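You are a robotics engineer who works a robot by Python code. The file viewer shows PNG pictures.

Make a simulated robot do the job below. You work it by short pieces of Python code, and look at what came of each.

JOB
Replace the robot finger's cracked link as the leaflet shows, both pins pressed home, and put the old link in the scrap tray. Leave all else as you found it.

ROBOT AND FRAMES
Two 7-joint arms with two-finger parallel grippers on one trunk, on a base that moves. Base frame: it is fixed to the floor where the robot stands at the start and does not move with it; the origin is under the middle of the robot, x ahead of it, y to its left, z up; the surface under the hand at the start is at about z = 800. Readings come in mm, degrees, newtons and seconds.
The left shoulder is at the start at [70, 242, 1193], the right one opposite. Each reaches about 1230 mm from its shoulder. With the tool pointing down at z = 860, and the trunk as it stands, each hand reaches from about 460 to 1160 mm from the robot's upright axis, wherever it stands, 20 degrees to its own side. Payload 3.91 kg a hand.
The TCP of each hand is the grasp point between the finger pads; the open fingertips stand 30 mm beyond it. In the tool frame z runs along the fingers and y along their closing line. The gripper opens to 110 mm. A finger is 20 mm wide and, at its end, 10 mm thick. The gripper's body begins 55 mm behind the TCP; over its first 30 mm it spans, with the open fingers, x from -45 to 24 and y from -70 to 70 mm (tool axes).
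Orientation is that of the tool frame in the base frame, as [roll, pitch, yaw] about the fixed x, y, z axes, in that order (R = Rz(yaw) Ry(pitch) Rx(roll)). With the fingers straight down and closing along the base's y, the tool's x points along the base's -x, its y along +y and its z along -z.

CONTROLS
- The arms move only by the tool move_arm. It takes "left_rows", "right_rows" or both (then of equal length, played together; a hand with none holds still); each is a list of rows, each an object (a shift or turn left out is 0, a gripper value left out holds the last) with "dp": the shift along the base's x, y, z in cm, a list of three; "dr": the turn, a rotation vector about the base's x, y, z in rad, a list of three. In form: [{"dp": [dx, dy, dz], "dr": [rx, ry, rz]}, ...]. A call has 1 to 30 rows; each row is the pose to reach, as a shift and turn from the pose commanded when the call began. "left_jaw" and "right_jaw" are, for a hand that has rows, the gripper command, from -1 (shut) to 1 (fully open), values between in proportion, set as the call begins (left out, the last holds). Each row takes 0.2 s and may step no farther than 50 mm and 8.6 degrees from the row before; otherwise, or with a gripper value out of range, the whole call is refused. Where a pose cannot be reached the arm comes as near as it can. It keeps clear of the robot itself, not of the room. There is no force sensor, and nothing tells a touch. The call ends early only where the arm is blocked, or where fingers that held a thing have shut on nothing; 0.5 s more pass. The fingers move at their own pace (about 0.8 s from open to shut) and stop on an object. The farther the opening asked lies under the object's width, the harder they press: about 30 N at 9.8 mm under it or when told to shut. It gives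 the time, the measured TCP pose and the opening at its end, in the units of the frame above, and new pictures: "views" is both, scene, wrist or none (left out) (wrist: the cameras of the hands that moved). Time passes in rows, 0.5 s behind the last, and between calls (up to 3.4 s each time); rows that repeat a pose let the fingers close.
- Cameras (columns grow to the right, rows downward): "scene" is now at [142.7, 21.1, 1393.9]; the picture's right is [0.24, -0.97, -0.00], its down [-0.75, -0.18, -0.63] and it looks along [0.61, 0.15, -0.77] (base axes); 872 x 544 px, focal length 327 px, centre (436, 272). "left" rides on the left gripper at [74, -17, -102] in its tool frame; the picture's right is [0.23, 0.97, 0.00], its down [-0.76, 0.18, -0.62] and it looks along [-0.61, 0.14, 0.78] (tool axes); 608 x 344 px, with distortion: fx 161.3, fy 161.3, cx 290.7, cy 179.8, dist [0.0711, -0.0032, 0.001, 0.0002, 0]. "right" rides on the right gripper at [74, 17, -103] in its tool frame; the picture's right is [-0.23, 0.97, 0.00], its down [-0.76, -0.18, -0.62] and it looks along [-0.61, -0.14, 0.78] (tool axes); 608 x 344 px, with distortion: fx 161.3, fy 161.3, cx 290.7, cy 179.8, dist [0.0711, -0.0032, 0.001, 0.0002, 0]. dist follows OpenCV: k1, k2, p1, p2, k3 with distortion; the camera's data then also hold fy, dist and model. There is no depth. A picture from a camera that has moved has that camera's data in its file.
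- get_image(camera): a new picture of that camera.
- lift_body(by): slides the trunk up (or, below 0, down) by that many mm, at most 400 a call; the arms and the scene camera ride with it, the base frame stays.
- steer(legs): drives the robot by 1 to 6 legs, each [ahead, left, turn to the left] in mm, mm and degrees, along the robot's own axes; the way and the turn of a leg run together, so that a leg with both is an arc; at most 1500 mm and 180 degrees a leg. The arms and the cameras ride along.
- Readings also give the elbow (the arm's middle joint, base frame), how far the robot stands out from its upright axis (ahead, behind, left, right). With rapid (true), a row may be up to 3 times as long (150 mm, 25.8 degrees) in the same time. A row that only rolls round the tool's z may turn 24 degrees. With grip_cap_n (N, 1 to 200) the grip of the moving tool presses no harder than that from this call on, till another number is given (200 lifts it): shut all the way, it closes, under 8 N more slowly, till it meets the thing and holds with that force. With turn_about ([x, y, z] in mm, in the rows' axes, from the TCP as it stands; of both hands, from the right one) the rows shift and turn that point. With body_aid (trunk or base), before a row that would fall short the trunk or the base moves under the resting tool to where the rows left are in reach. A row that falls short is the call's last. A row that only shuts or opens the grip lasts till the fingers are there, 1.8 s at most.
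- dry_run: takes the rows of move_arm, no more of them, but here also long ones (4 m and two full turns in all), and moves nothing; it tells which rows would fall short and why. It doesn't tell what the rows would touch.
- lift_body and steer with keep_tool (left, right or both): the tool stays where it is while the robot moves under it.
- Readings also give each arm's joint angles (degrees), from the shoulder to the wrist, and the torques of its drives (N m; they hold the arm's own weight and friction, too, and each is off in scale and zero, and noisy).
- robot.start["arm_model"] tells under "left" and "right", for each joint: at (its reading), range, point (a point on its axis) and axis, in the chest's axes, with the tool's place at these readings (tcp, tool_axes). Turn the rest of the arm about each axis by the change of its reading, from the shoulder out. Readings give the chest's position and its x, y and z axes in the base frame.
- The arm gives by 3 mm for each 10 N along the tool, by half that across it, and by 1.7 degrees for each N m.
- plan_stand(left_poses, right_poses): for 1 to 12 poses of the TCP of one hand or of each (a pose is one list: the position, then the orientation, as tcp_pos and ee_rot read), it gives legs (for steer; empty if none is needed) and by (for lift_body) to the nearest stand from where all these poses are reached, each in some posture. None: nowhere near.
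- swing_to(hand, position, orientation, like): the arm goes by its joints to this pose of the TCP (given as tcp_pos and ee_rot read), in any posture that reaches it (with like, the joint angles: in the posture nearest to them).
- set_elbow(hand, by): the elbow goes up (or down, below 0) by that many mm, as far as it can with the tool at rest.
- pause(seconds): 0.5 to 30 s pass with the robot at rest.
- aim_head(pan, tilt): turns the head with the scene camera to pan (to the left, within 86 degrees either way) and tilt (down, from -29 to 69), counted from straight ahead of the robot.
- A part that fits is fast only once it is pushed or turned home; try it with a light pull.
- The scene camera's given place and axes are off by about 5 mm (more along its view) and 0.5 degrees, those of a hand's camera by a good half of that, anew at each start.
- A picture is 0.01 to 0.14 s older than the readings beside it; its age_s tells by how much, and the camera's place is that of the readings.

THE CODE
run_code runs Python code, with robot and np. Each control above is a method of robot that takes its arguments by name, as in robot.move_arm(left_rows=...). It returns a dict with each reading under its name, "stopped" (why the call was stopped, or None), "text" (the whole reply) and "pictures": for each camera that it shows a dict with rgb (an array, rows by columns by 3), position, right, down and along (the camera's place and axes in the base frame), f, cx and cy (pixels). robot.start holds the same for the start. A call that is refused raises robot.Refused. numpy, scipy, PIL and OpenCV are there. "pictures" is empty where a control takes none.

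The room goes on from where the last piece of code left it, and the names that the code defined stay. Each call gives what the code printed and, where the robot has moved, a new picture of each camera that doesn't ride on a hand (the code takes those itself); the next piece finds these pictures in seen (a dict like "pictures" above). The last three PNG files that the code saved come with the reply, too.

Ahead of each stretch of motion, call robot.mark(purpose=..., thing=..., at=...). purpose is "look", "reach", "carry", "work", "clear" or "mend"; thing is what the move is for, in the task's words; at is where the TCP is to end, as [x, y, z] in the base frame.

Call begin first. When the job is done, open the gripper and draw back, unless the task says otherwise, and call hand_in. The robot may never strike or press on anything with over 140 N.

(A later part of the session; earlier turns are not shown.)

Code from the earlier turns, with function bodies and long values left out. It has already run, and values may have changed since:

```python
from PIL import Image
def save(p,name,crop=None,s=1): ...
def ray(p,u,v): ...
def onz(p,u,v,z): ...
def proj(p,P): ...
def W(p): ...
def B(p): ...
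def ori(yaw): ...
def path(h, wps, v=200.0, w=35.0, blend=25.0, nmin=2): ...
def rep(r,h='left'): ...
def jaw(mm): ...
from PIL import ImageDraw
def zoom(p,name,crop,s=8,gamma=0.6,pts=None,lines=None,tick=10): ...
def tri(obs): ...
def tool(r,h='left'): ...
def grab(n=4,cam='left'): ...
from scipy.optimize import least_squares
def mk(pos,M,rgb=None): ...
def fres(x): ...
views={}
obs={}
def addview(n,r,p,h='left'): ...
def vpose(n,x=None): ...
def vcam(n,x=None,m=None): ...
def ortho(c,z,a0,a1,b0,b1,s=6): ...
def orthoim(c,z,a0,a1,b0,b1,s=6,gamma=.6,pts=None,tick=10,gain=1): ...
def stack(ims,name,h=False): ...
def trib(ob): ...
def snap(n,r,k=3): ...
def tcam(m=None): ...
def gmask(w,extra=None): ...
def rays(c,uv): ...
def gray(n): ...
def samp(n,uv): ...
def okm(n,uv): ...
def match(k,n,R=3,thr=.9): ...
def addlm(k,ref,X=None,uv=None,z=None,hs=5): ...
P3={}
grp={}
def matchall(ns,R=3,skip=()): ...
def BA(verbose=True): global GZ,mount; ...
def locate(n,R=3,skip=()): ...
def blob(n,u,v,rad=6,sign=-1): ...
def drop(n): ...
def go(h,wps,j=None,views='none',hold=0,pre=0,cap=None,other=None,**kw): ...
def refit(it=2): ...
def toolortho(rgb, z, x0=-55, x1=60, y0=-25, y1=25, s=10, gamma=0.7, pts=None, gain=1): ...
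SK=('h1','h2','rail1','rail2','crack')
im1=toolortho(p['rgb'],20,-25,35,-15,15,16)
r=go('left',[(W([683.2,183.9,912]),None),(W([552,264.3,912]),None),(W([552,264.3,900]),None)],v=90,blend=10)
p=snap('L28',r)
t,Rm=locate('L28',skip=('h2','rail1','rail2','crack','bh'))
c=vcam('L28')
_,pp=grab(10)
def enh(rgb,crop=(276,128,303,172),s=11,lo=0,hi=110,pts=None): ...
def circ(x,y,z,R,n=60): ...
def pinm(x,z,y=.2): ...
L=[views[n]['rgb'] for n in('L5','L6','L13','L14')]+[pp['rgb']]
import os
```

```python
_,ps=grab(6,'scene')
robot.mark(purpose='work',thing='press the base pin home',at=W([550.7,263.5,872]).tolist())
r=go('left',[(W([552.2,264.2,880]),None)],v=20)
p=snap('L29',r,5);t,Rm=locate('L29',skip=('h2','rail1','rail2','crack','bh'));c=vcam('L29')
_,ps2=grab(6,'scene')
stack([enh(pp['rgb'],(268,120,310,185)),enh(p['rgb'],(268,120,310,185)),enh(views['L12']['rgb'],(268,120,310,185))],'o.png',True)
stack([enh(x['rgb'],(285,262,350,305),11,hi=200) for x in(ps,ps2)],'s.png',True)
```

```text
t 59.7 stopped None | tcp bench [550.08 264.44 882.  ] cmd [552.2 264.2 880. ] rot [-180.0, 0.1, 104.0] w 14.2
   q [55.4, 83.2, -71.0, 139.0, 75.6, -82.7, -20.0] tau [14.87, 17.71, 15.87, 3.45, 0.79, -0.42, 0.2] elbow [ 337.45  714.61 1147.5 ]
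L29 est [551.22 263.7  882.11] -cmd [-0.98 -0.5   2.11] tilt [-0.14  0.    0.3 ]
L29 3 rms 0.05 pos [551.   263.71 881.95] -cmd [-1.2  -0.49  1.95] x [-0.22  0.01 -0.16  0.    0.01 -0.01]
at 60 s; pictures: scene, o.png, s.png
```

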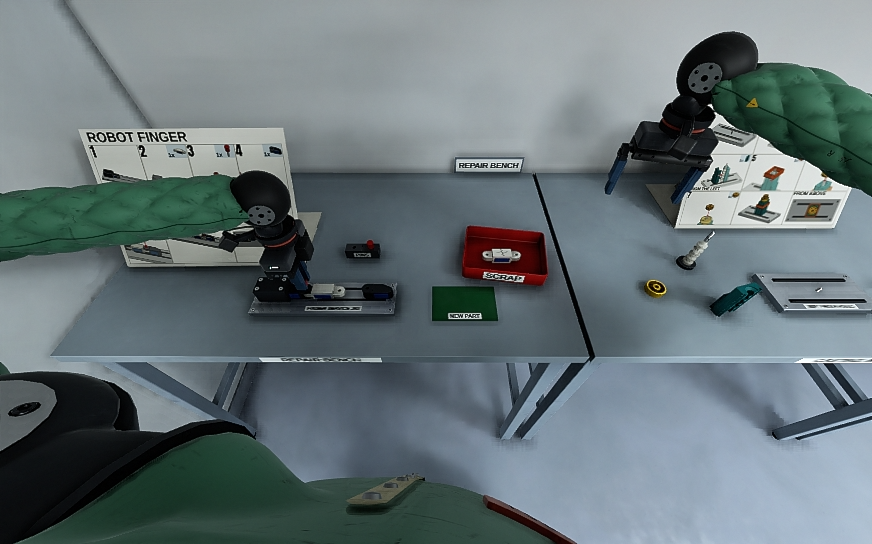

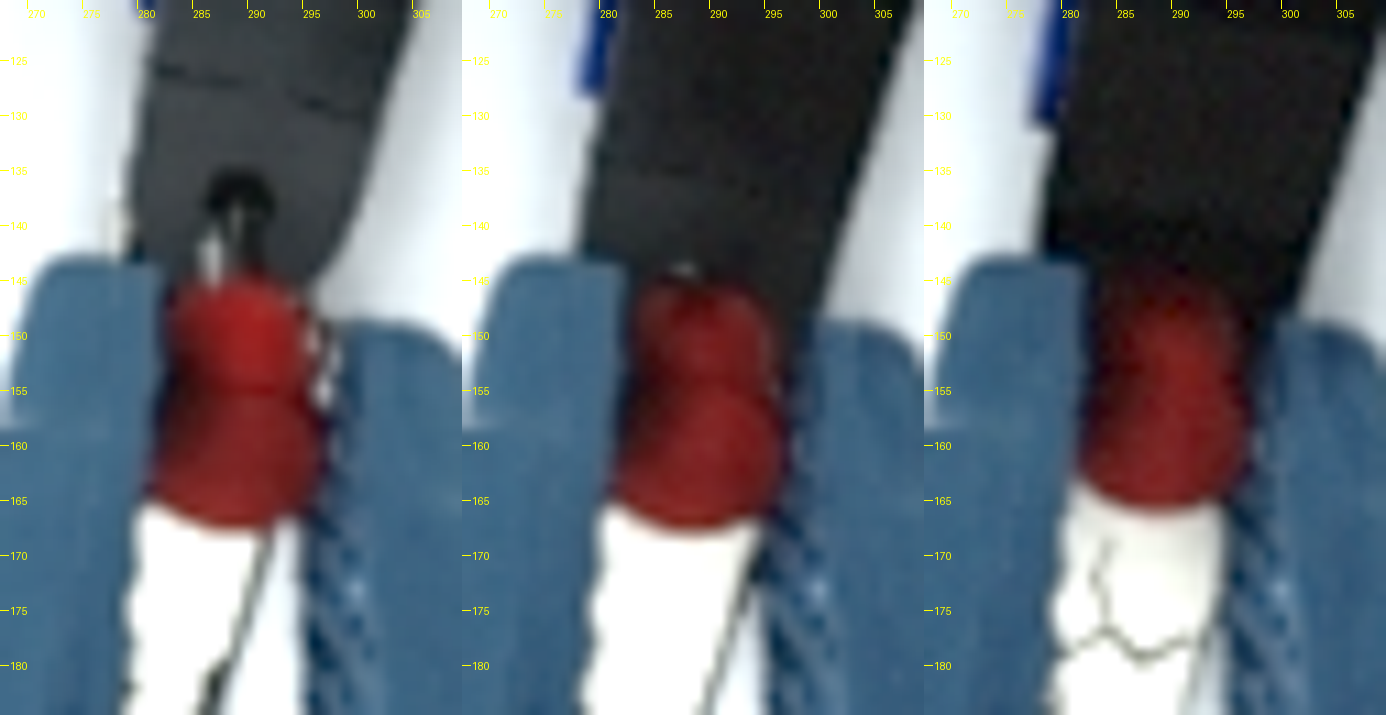

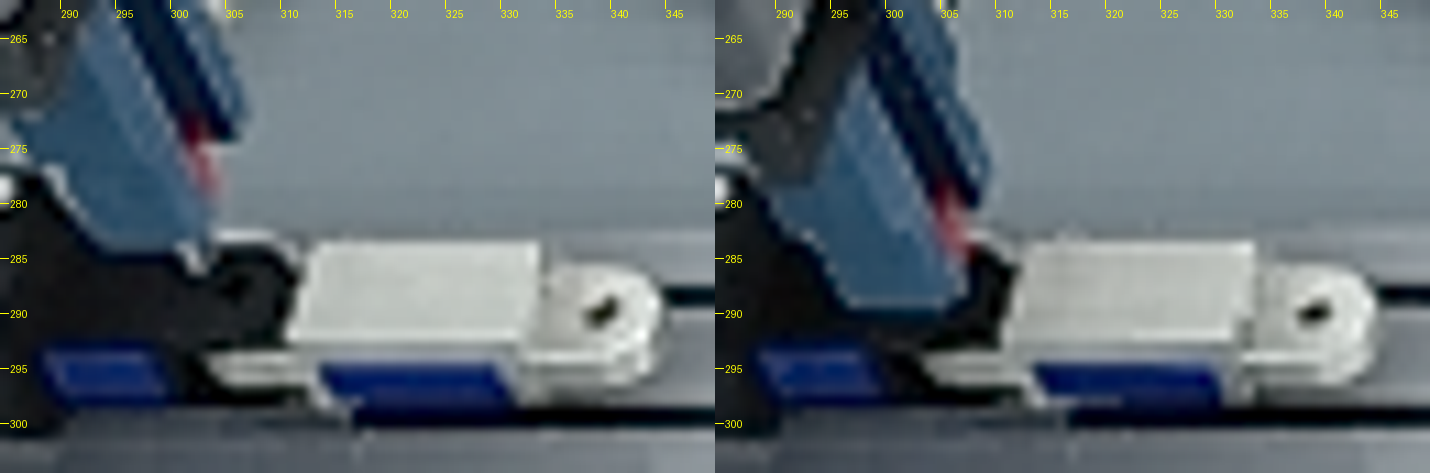

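```python
r=go('left',[(W([552.1,264.2,864]),None)],v=16,hold=1)
p=snap('L30',r,5);t,Rm=locate('L30',skip=('h2','rail1','rail2','crack','bh'));c=vcam('L30')
stack([enh(views[n]['rgb'],(268,120,310,185)) for n in('L29','L30','L12')],'o.png',True)
stack([orthoim(vcam(n),851.7,535,567,245,320,16,gamma=.5) for n in('L11','L12','L30')],'o2.png')
```

```text
t 61.5 stopped None | tcp bench [549.55 263.96 871.  ] cmd [552.1 264.2 864. ] rot [-180.0, 0.1, 104.1] w 14.2
   q [54.4, 82.9, -71.5, 138.5, 74.3, -81.7, -20.1] tau [9.95, 17.34, 10.09, 1.91, 0.58, -0.19, 0.19] elbow [ 336.98  711.43 1141.6 ]
L30 est [550.35 263.54 871.12] -cmd [-1.75 -0.66  7.12] tilt [-0.16 -0.1   0.32]
L30 1 rms 0.03 pos [550.97 263.24 871.32] -cmd [-1.13 -0.96  7.32] x [ 0.62 -0.3   0.2   0.   -0.   -0.  ]
at 61 s; pictures: scene, o.png, o2.png
```

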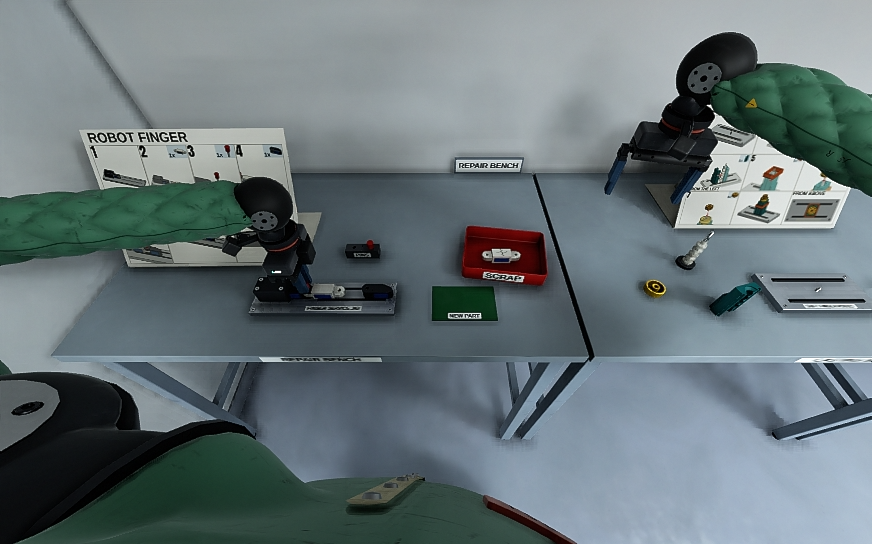

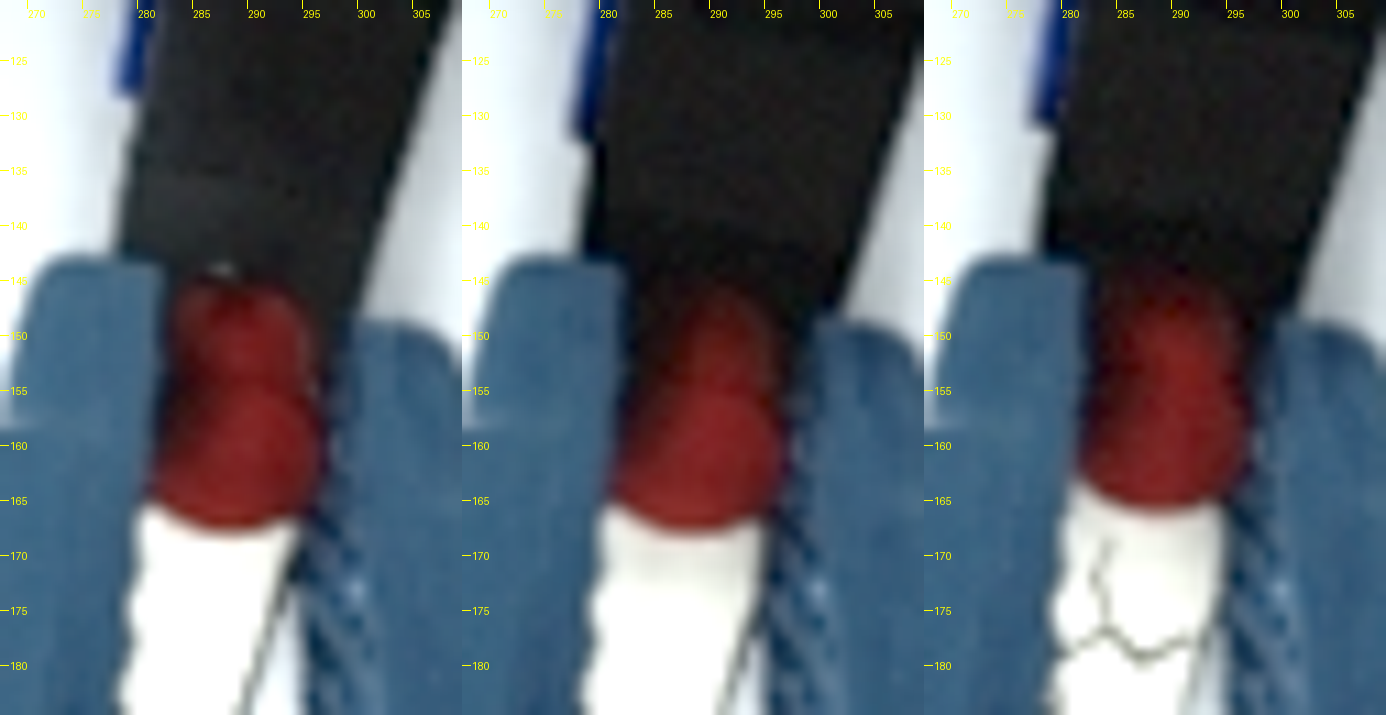

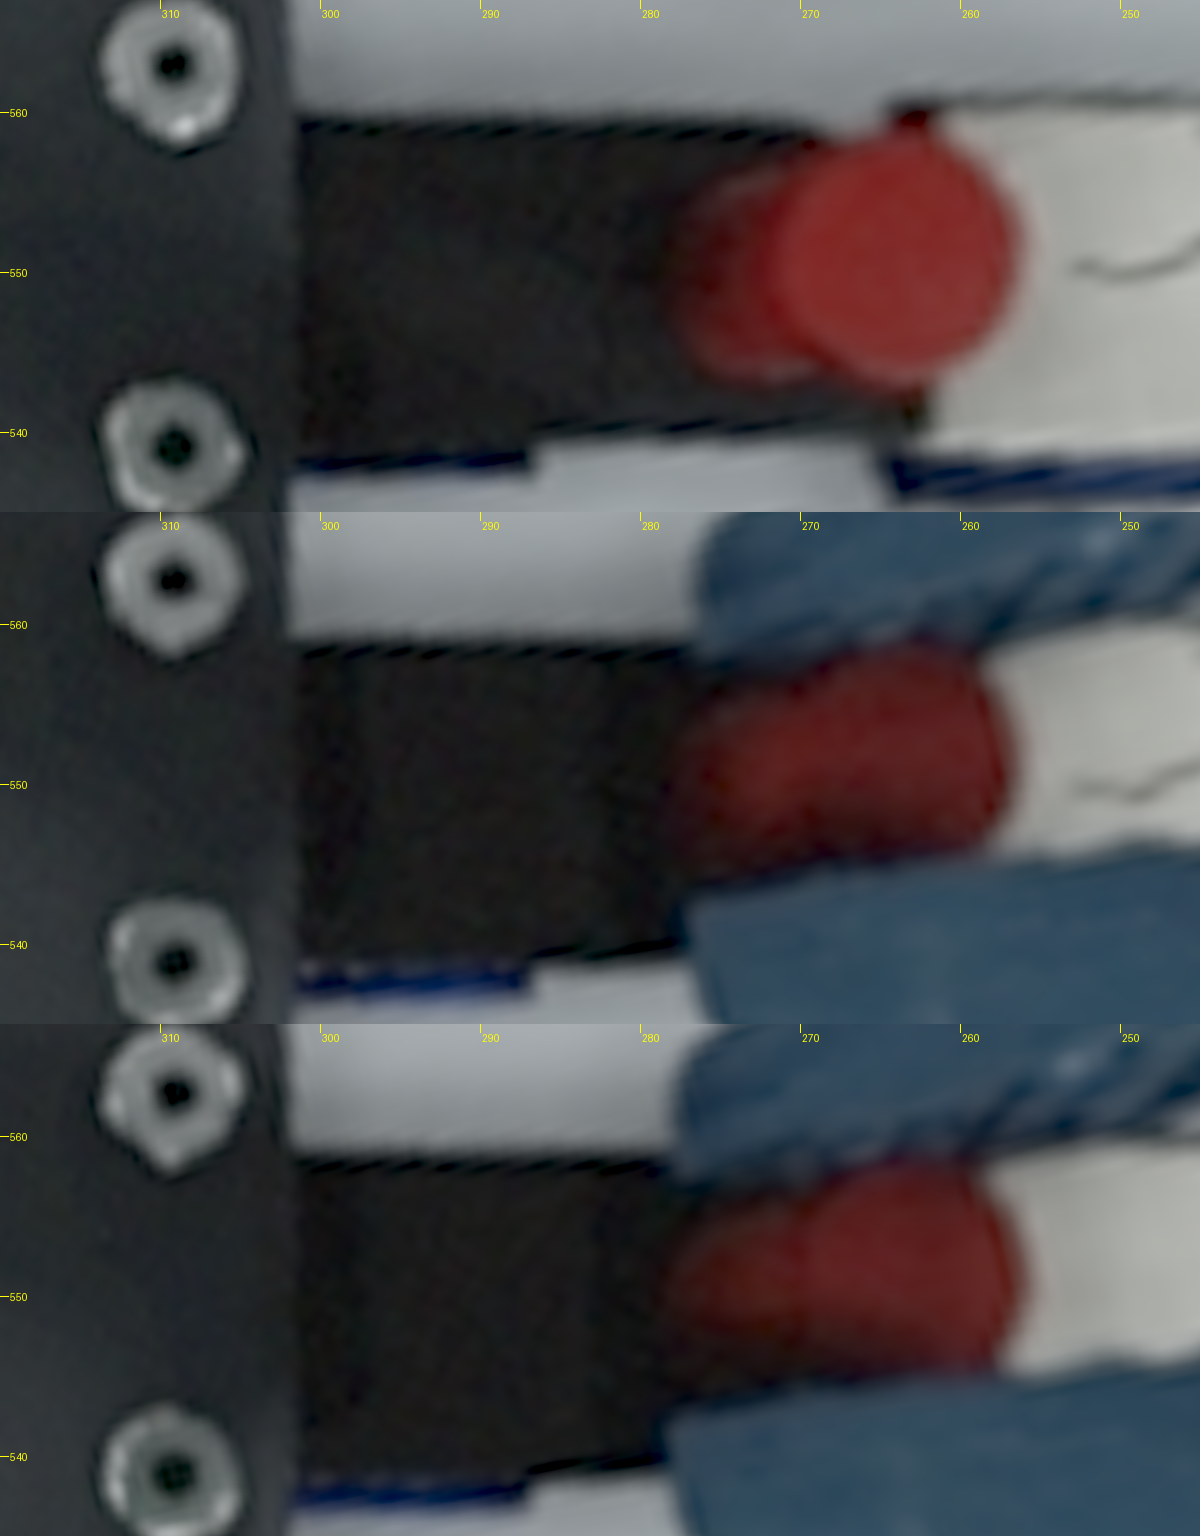

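```python
def screws(n):
    c=vcam(n);o={k:blob(n,*proj(c,P3[k])[0],2.6) for k in('k1','k2')};return o
def locate2(n,skip):
    locate(n,skip=skip);obs[n].update(screws(n));ks=list(obs[n]);X=np.array([P3[k] for k in ks]);U=np.array([obs[n][k] for k in ks])
    f=lambda x:np.r_[x/[.7,.7,.7,.06,.06,.06],(proj(vcam(n,x),X)-U).ravel()/.15]
    s=least_squares(f,views[n]['x']);views[n]['x']=s.x;print('  ->',ks,vpose(n)[0],vpose(n)[0]-views[n]['cmd']);return vpose(n)
def faredge(n,b0=256,z=851.7,a=551.2):
    g=ortho(vcam(n),z,a-1.5,a+1.5,b0-4,b0+4,20)[:,:,1].mean(0);h=(g[:20].mean()+g[-20:].mean())/2
    return round(b0+4-np.argmax(g>h)/20,2)
SK2=('h2','rail1','rail2','crack','bh')
r=go('left',[(W([552.1,264.3,859]),None)],v=12,hold=1)
p=snap('L31',r,5)
for n in('L11','L12','L29','L30','L31'):
    locate2(n,SK2);print(n,faredge(n))
stack([orthoim(vcam(n),851.7,535,567,245,320,16,gamma=.5) for n in('L12','L30','L31')],'o2.png')
```

```text
t 62.5 stopped None | tcp bench [550.86 263.43 867.4 ] cmd [552.1 264.3 859. ] rot [-180.0, 0.0, 104.0] w 14.3
   q [54.2, 82.8, -71.6, 138.3, 73.9, -81.5, -20.1] tau [9.09, 17.57, 9.97, 1.36, 0.41, -0.09, 0.17] elbow [ 339.07  715.35 1143.7 ]
L31 est [550.81 263.21 867.81] -cmd [-1.29 -1.09  8.81] tilt [-0.11 -0.06  0.27]
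L11 2 rms 0.04 pos [553.23 261.97 873.66] -cmd [-0.27 -0.73  1.66] x [ 0.18 -0.56  0.58 -0.    0.   -0.  ]
  -> ['crack', 'k2', 'k1'] [553.05 261.96 873.71] [-0.45 -0.74  1.71]
L11 256.0
L12 2 rms 0.08 pos [551.12 262.86 873.2 ] -cmd [-0.08 -1.14  1.2 ] x [-0.04 -0.2  -0.01 -0.   -0.   -0.01]
  -> ['k1', 'k2'] [551.12 262.84 873.26] [-0.08 -1.16  1.26]
L12 255.95
L29 3 rms 0.05 pos [551.   263.71 881.95] -cmd [-1.2  -0.49  1.95] x [-0.22  0.01 -0.16  0.    0.01 -0.01]
  -> ['h1', 'k1', 'k2'] [550.99 263.57 881.9 ] [-1.21 -0.63  1.9 ]
L29 258.4
L30 1 rms 0.03 pos [550.97 263.24 871.32] -cmd [-1.13 -0.96  7.32] x [ 0.62 -0.3   0.2   0.   -0.   -0.  ]
  -> ['k2', 'k1'] [551.03 263.22 871.5 ] [-1.07 -0.98  7.5 ]
L30 255.35
L31 2 rms 0.09 pos [551.23 262.94 867.48] -cmd [-0.87 -1.36  8.48] x [ 0.42 -0.27 -0.32 -0.   -0.   -0.  ]
  -> ['k1', 'k2'] [551.16 263.08 867.9 ] [-0.94 -1.22  8.9 ]
L31 255.3
at 63 s; pictures: scene, o2.png
```

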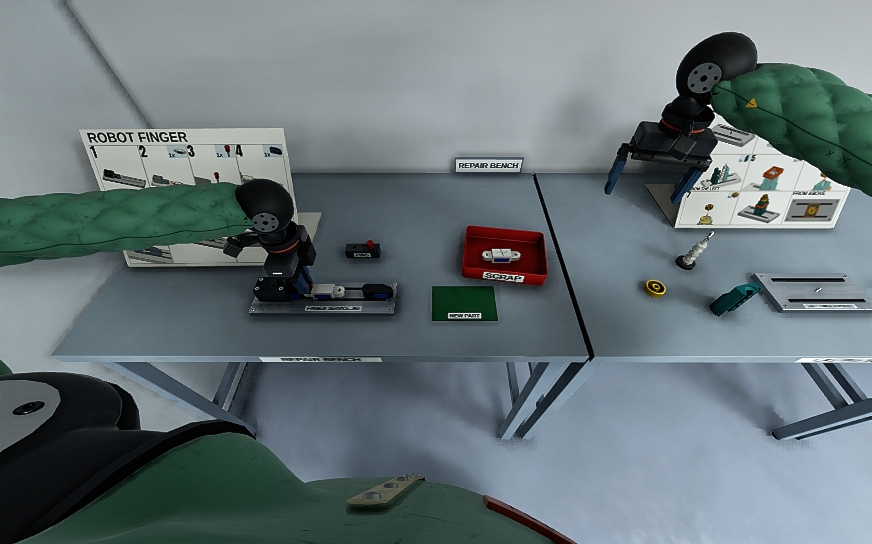

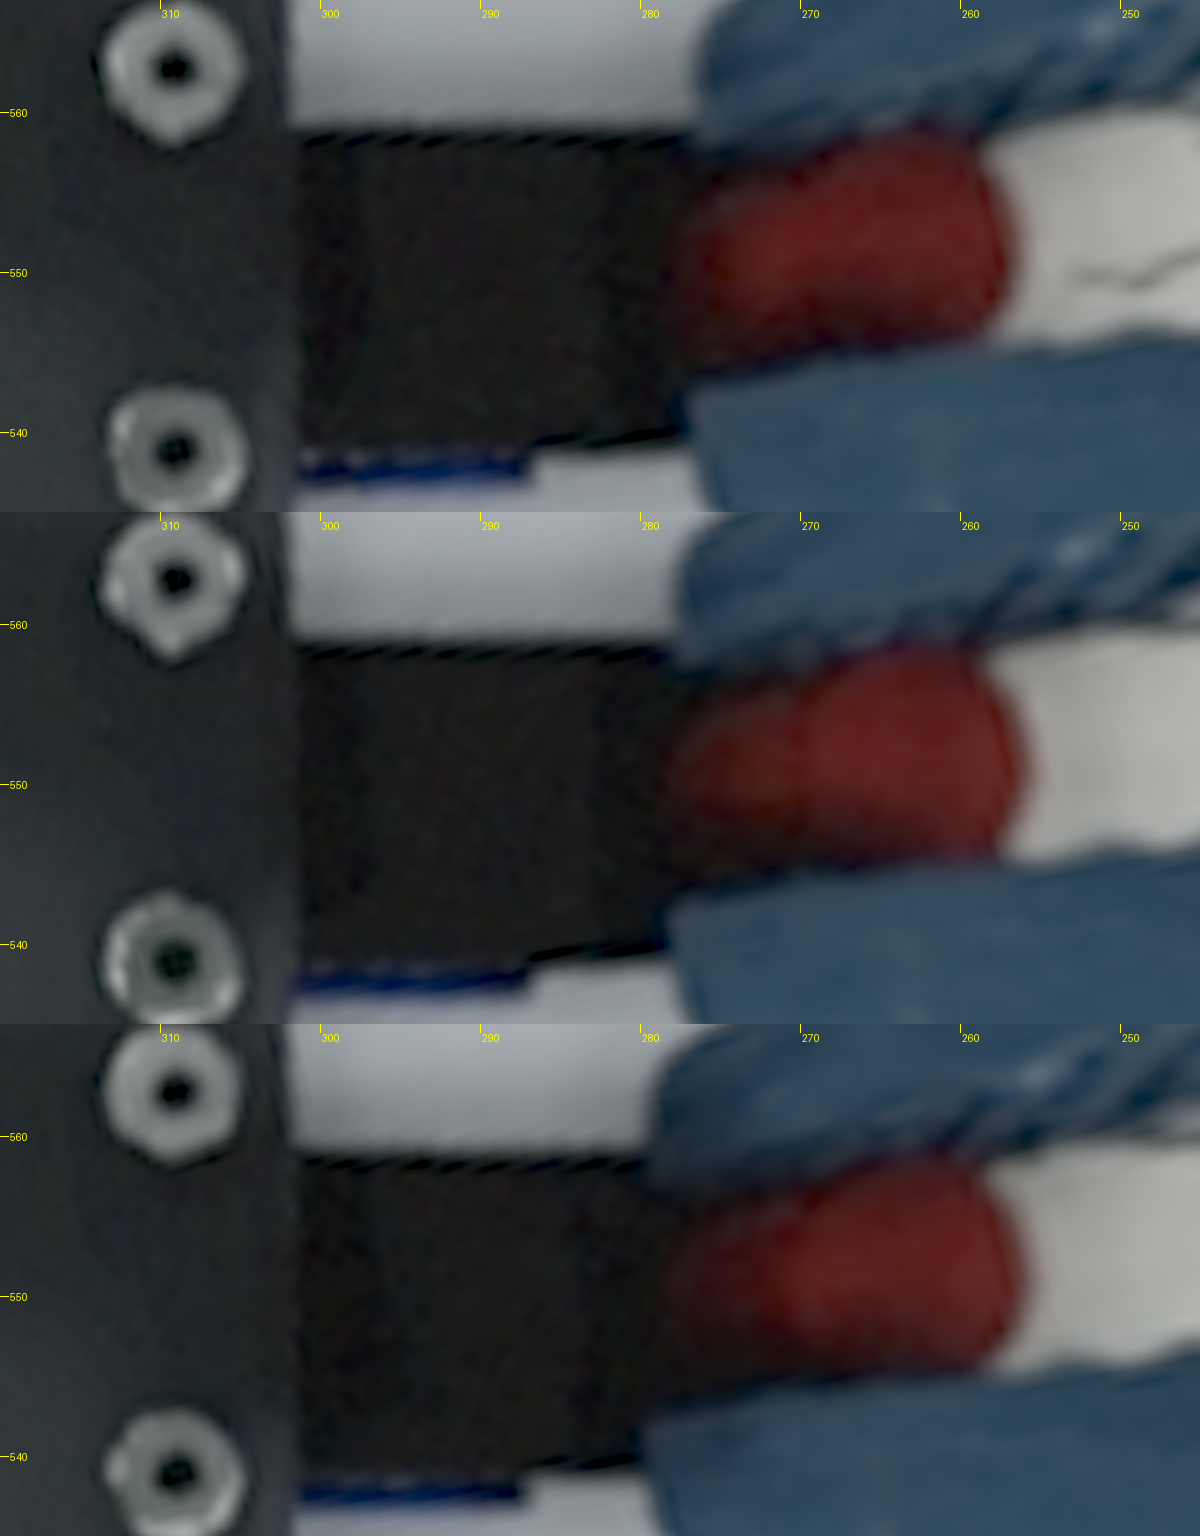

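```python
robot.mark(purpose='work',thing='light pull on the base pin',at=W([550.7,263.5,875]).tolist())
r=go('left',[(W([552.1,264.3,866]),None)],v=30)
p=snap('L32',r,4);locate2('L32',SK2);print(faredge('L32'))
r=go('left',[(W([552.1,264.3,873]),None)],v=14,cap=3,j=-1,pre=3)
p=snap('L33',r,4);locate2('L33',SK2);print(faredge('L33'))
stack([orthoim(vcam(n),851.7,535,567,245,320,16,gamma=.5) for n in('L12','L32','L33')],'o2.png')
```

```text
t 63.3 stopped None | tcp bench [550.98 263.5  867.5 ] cmd [552.1 264.3 866. ] rot [-179.9, 0.2, 104.0] w 14.2
   q [54.2, 82.9, -71.5, 138.4, 74.1, -81.6, -20.0] tau [16.91, 18.61, 17.54, 4.61, 0.48, 0.04, 0.16] elbow [ 339.07  715.35 1143.7 ]
L32 est [551.53 263.01 868.04] -cmd [-0.57 -1.29  2.04] tilt [-0.29  0.06  0.32]
L32 2 rms 0.04 pos [551.32 263.03 867.8 ] -cmd [-0.78 -1.27  1.8 ] x [-0.21  0.03 -0.23 -0.    0.    0.  ]
  -> ['k1', 'k2'] [551.31 263.23 868.08] [-0.79 -1.07  2.08]
255.25
t 65.0 stopped None | tcp bench [551.71 263.12 872.5 ] cmd [552.1 264.3 873. ] rot [-179.7, 0.2, 103.5] w 15.1
   q [54.5, 83.0, -71.1, 138.6, 74.8, -82.1, -20.6] tau [17.16, 20.11, 18.12, 4.68, 0.53, -0.53, 0.23] elbow [ 338.67  716.68 1142.8 ]
L33 est [551.72 263.08 873.44] -cmd [-0.38 -1.22  0.44] tilt [-0.23  0.23 -0.17]
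L33 2 rms 0.09 pos [551.28 263.32 873.31] -cmd [-0.82 -0.98  0.31] x [-0.43  0.24 -0.14 -0.    0.    0.01]
  -> ['k1', 'k2'] [551.22 263.43 873.5 ] [-0.88 -0.87  0.5 ]
255.9
at 65 s; pictures: scene, o2.png
```

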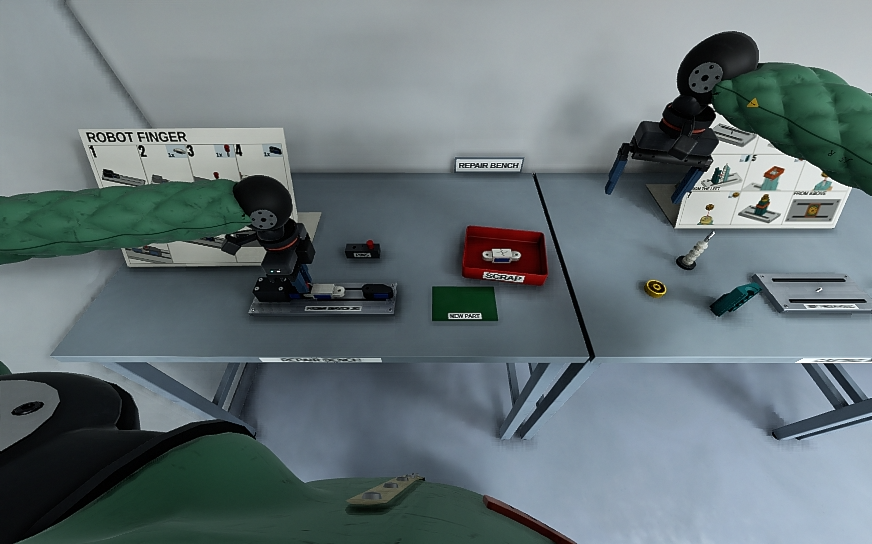

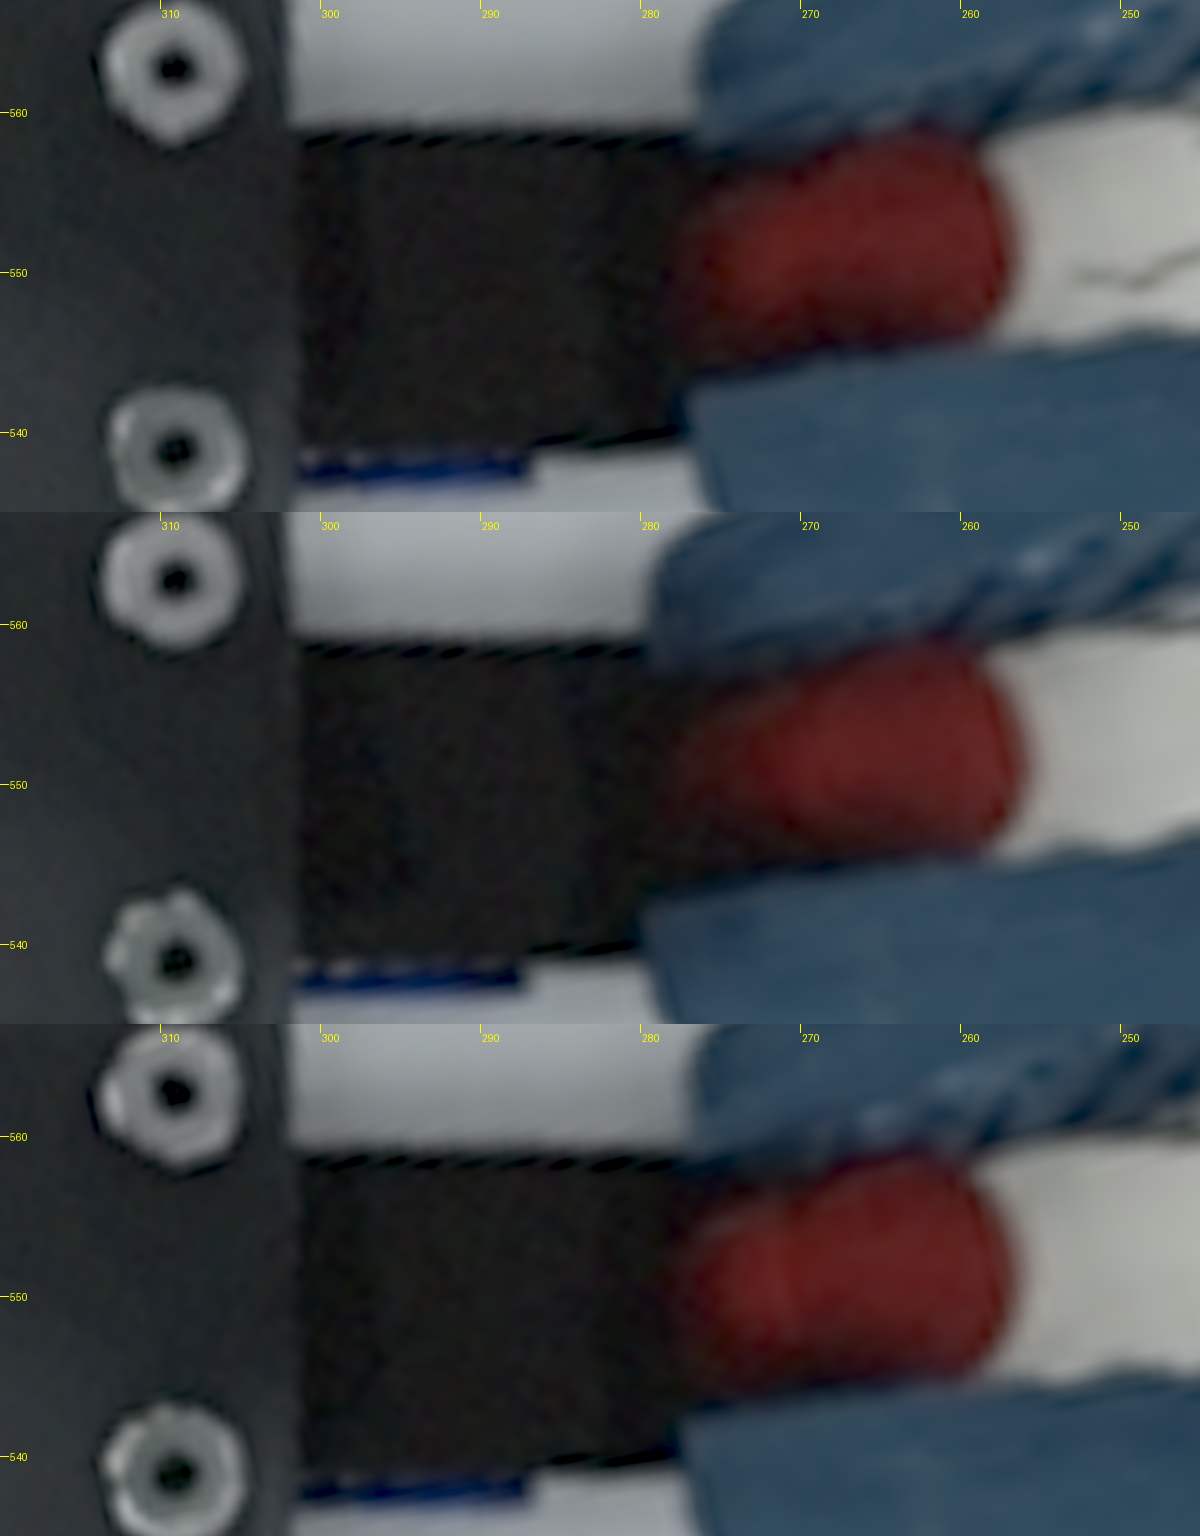

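```python
robot.mark(purpose='clear',thing='base pin',at=W([550.7,263.5,895]).tolist())
r=go('left',[],j=jaw(42),pre=1,cap=200)
robot.mark(purpose='reach',thing='fingertip',at=W([550.3,109,852]).tolist())
r=go('left',[(W([552.1,264.3,900]),None),(W([551.6,109.4,892]),None),(W([551.6,109.4,851]),None)],v=140,blend=15)
p=snap('L34',r);views['L34']['extra']=views['L9']['extra']
addlm('u1','L10',X=[514,172,811.4],hs=6.5);addlm('u2','L10',X=[514,158,811.4],hs=6.5);addlm('u3','L10',X=[514,190,811.4],hs=6.5);addlm('u4','L10',X=[514,148,811.4],hs=6.5)
for k in('u1','u2','u3','u4'):grp[k]='pl'
t,Rm=locate('L34',skip=('h2','rail1','rail2','crack','bh'));c=vcam('L34')
stack([orthoim(vcam(n),835.7,515,590,70,220,8,pts=[vpose(n)[0][:2]],gamma=.5) for n in('L10','L34')],'o.png')
for n in('L10','L34'):
    c=vcam(n);a=blob(n,*proj(c,[551.3,133.5,835.7])[0],5.5);b=blob(n,*proj(c,[551,193.6,828.5])[0],12);print(n,onz(c,*a,835.7),onz(c,*b,828.5))
```

```text
t 65.8 stopped None | tcp bench [550.81 264.06 874.  ] cmd [552.1 264.3 873. ] rot [179.8, 0.3, 103.5] w 42.6
   q [54.5, 83.1, -71.0, 138.8, 74.5, -81.9, -20.4] tau [14.41, 19.13, 16.15, 3.95, 0.67, -0.46, 0.19] elbow [ 336.84  714.24 1145.7 ]
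t 68.8 stopped None | tcp bench [550.08 111.18 850.7 ] cmd [551.6 109.4 851. ] rot [179.9, 0.1, 103.6] w 42.6
   q [57.3, 62.0, -74.4, 136.8, 69.4, -91.1, -4.0] tau [24.16, 13.29, 16.93, 5.9, 0.66, -0.43, 0.16] elbow [ 474.71  610.54 1045.3 ]
L34 est [551.32 110.42 850.99] -cmd [-0.28  1.02 -0.01] tilt [-0.18 -0.14 -0.09]
L34 5 rms 0.07 pos [550.81 110.23 851.26] -cmd [-0.79  0.83  0.26] x [-0.51 -0.2   0.27  0.01  0.   -0.08]
L10 [550.9  133.99 835.7 ] [551.3  194.15 828.5 ]
L34 [551.51 133.22 835.7 ] [550.77 193.71 828.5 ]
at 69 s; pictures: scene, o.png
```

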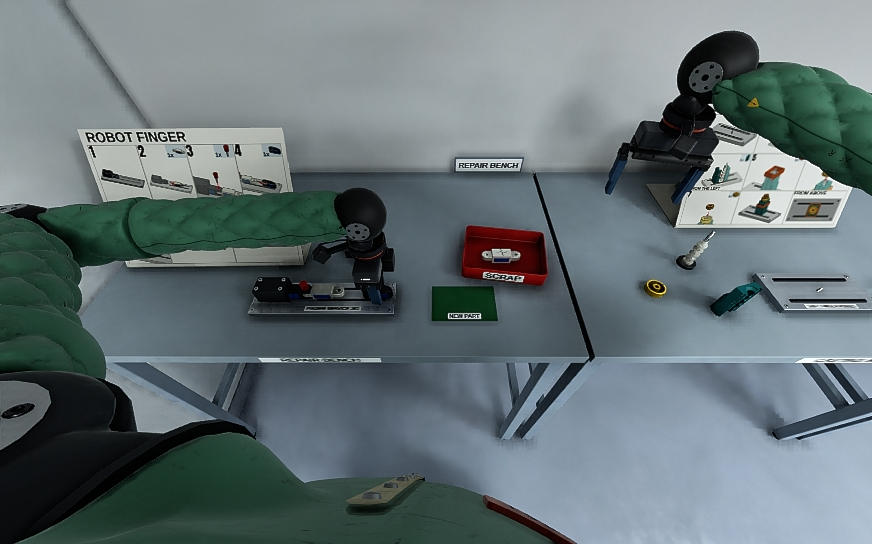

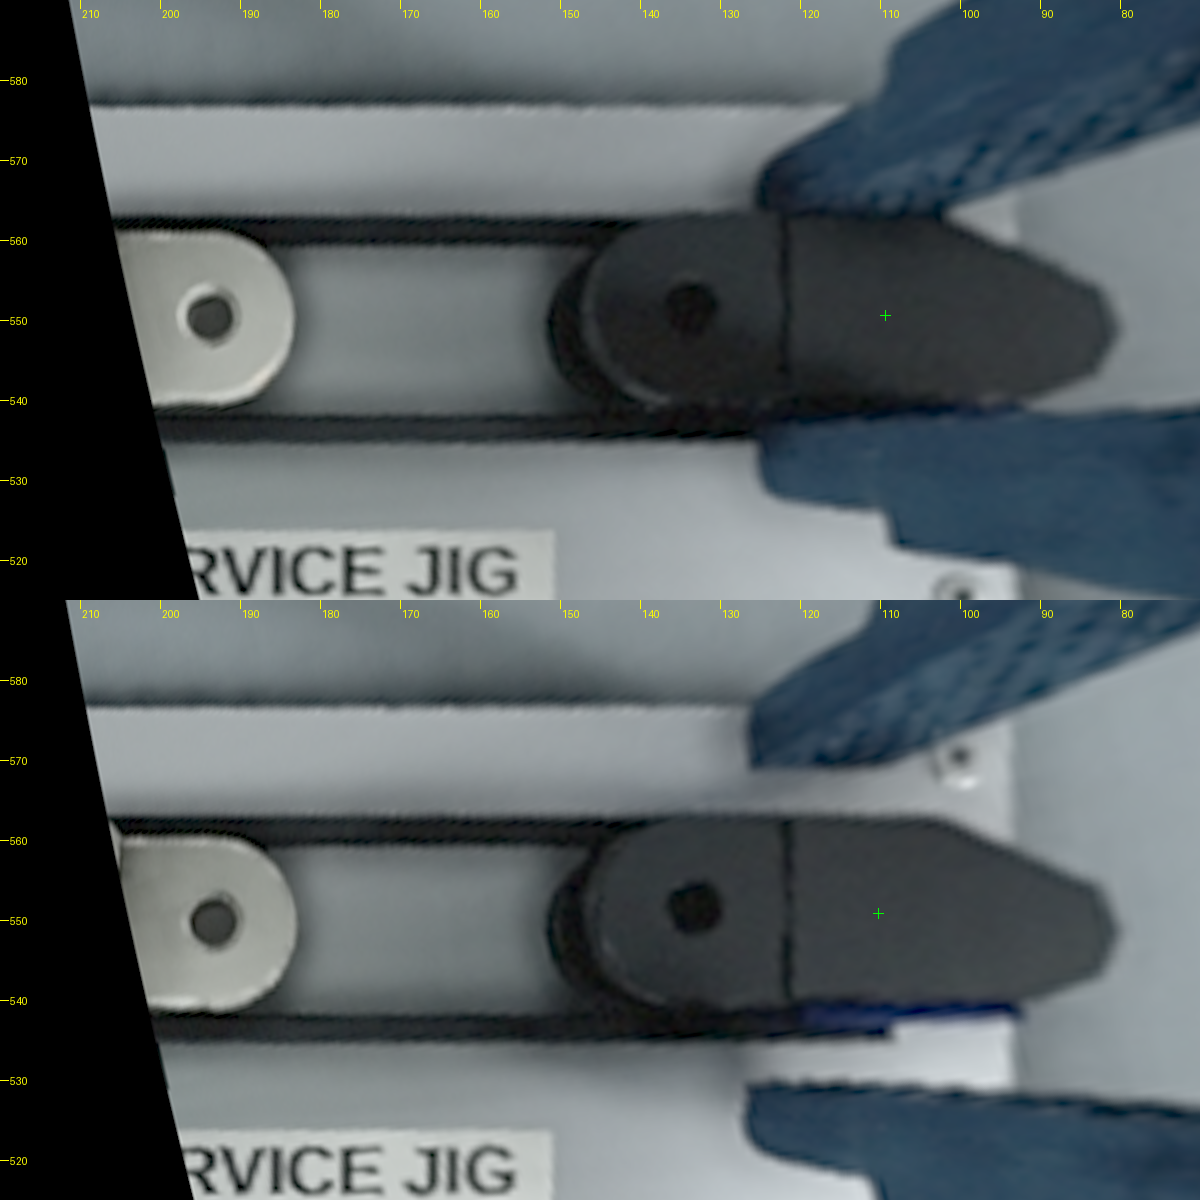

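```python
r=go('left',[],j=-1,pre=1,cap=15)
p=snap('L35',r);views['L35']['extra']=views['L9']['extra'];t,Rm=locate('L35',skip=SK2);c=vcam('L35')
def seam(n,b0):
    g=ortho(vcam(n),835.7,545,557,b0-3,b0+3,20).mean((0,2));g=g-np.linspace(g[0],g[-1],len(g));return round(b0+3-np.argmin(g)/20,2)
s34=seam('L34',121.6);s35=seam('L35',121.6);print(s34,s35,'orig',seam('L8',182),seam('L2',182),seam('L9',182))
assert 20<r['left_gripper_width']<28
tb=t[1]+193.7-(133.22+s35-s34);print('target b',tb)
robot.mark(purpose='work',thing='slide the fingertip onto the new link',at=W([549.9,tb,851.5]).tolist())
r=go('left',[(W([551.6,tb+.7,850.7]),None)],v=38)
p=snap('L36',r);views['L36']['extra']=views['L9']['extra'];t,Rm=locate('L36',skip=SK2+('u1','u2','u3','u4'));c=vcam('L36');print(seam('L36',182))
stack([orthoim(vcam(n),835.7,520,580,150,275,10,pts=[vpose(n)[0][:2],(550.77,193.7)],gamma=.5) for n in('L8','L36')],'o.png')
```

```text
t 70.3 stopped None | tcp bench [549.72 110.96 850.2 ] cmd [551.6 109.4 851. ] rot [-179.8, 0.3, 103.5] w 25.6
   q [57.3, 62.0, -74.4, 136.7, 69.6, -91.1, -4.1] tau [24.7, 13.68, 16.66, 5.9, 0.66, -0.51, 0.11] elbow [ 474.71  610.54 1045.3 ]
L35 est [550.31 110.2  851.22] -cmd [-1.29  0.8   0.22] tilt [-0.26  0.16 -0.19]
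L35 5 rms 0.04 pos [550.37 110.08 850.76] -cmd [-1.23  0.68 -0.24] x [ 0.05 -0.12 -0.46 -0.    0.01 -0.04]
121.55 121.4 orig 181.95 185.0 182.75
target b 170.7079511384453
t 72.8 stopped None | tcp bench [550.67 172.69 850.1 ] cmd [551.6  171.41 850.7 ] rot [-179.8, 0.3, 103.6] w 25.6
   q [56.5, 70.4, -74.6, 137.9, 70.4, -86.8, -9.9] tau [21.65, 15.63, 16.55, 5.4, 0.64, -0.54, 0.19] elbow [ 424.   658.  1080.9]
L36 est [550.93 172.23 850.48] -cmd [-0.67  0.82 -0.22] tilt [-0.26  0.12 -0.15]
L36 5 rms 0.06 pos [550.31 171.2  850.5 ] -cmd [-1.29 -0.21 -0.2 ] x [-0.62 -1.04  0.01 -0.    0.01  0.01]
182.6
at 73 s; pictures: scene, o.png
```

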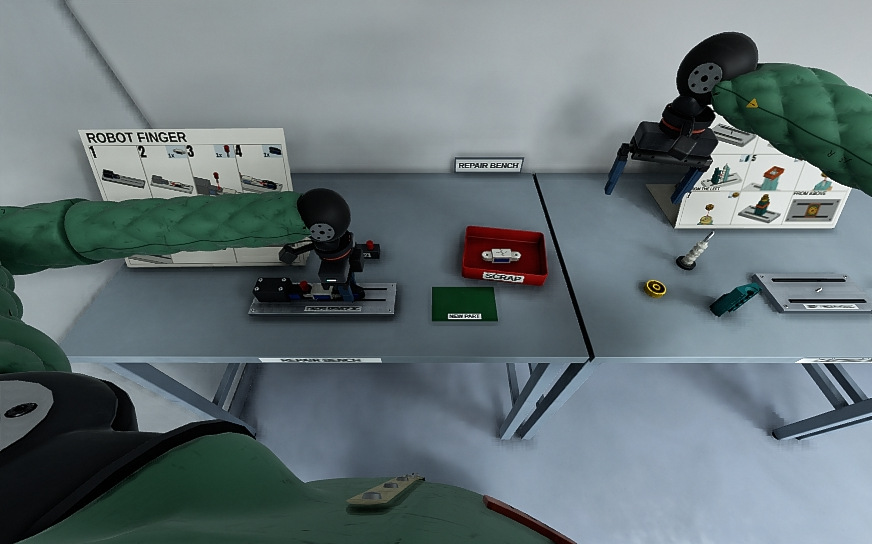

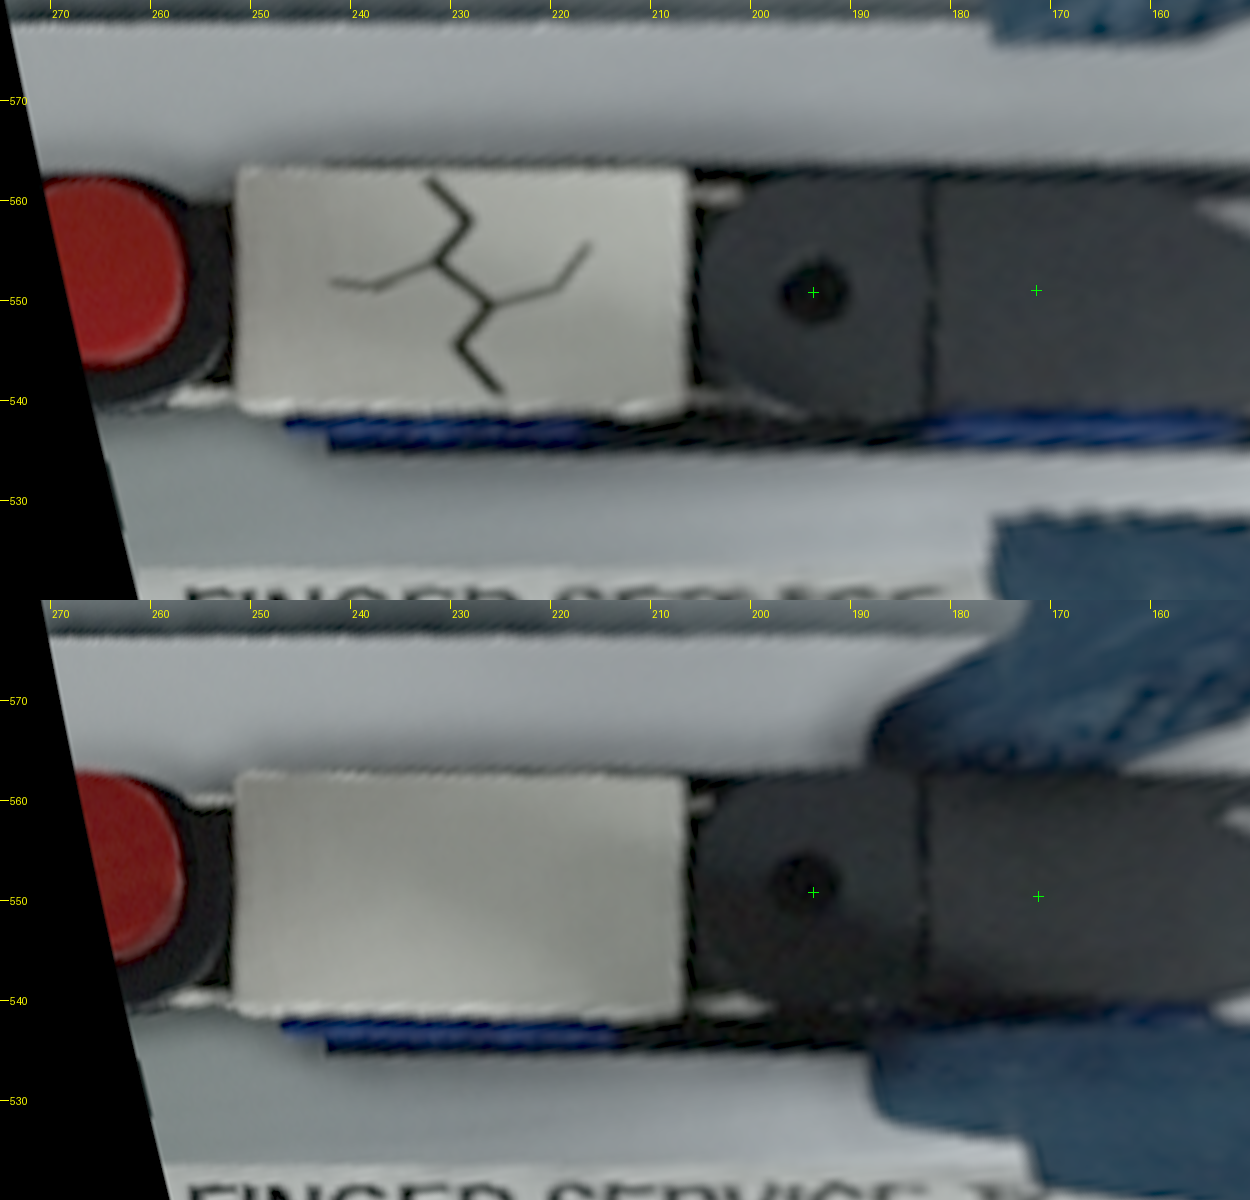

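```python
r=go('left',[(W([550.3,170.7,850.7]),None)],v=20)
p=snap('L37',r);views['L37']['extra']=views['L9']['extra'];SK3=SK2+('u1','u2','u3','u4');t,Rm=locate('L37',skip=SK3);c=vcam('L37');print(seam('L37',182))
stack([orthoim(vcam(n),835.7,520,580,150,275,10,pts=[vpose(n)[0][:2],(550.77,193.7)],gamma=.5) for n in('L8','L37')],'o.png')
```

```text
t 73.3 stopped None | tcp bench [549.08 171.23 850.8 ] cmd [550.3 170.7 850.7] rot [-179.8, 0.3, 103.5] w 25.6
   q [56.5, 70.3, -74.6, 138.0, 70.4, -86.9, -9.8] tau [21.52, 15.38, 16.16, 5.73, 0.69, -0.6, 0.2] elbow [ 426.43  657.41 1080.7 ]
L37 est [549.66 170.65 851.  ] -cmd [-0.64 -0.05  0.3 ] tilt [-0.28  0.14 -0.19]
L37 4 rms 0.05 pos [549.45 170.54 851.18] -cmd [-0.85 -0.16  0.48] x [-0.21 -0.11  0.17 -0.    0.01  0.04]
181.6
at 73 s; pictures: scene, o.png
```

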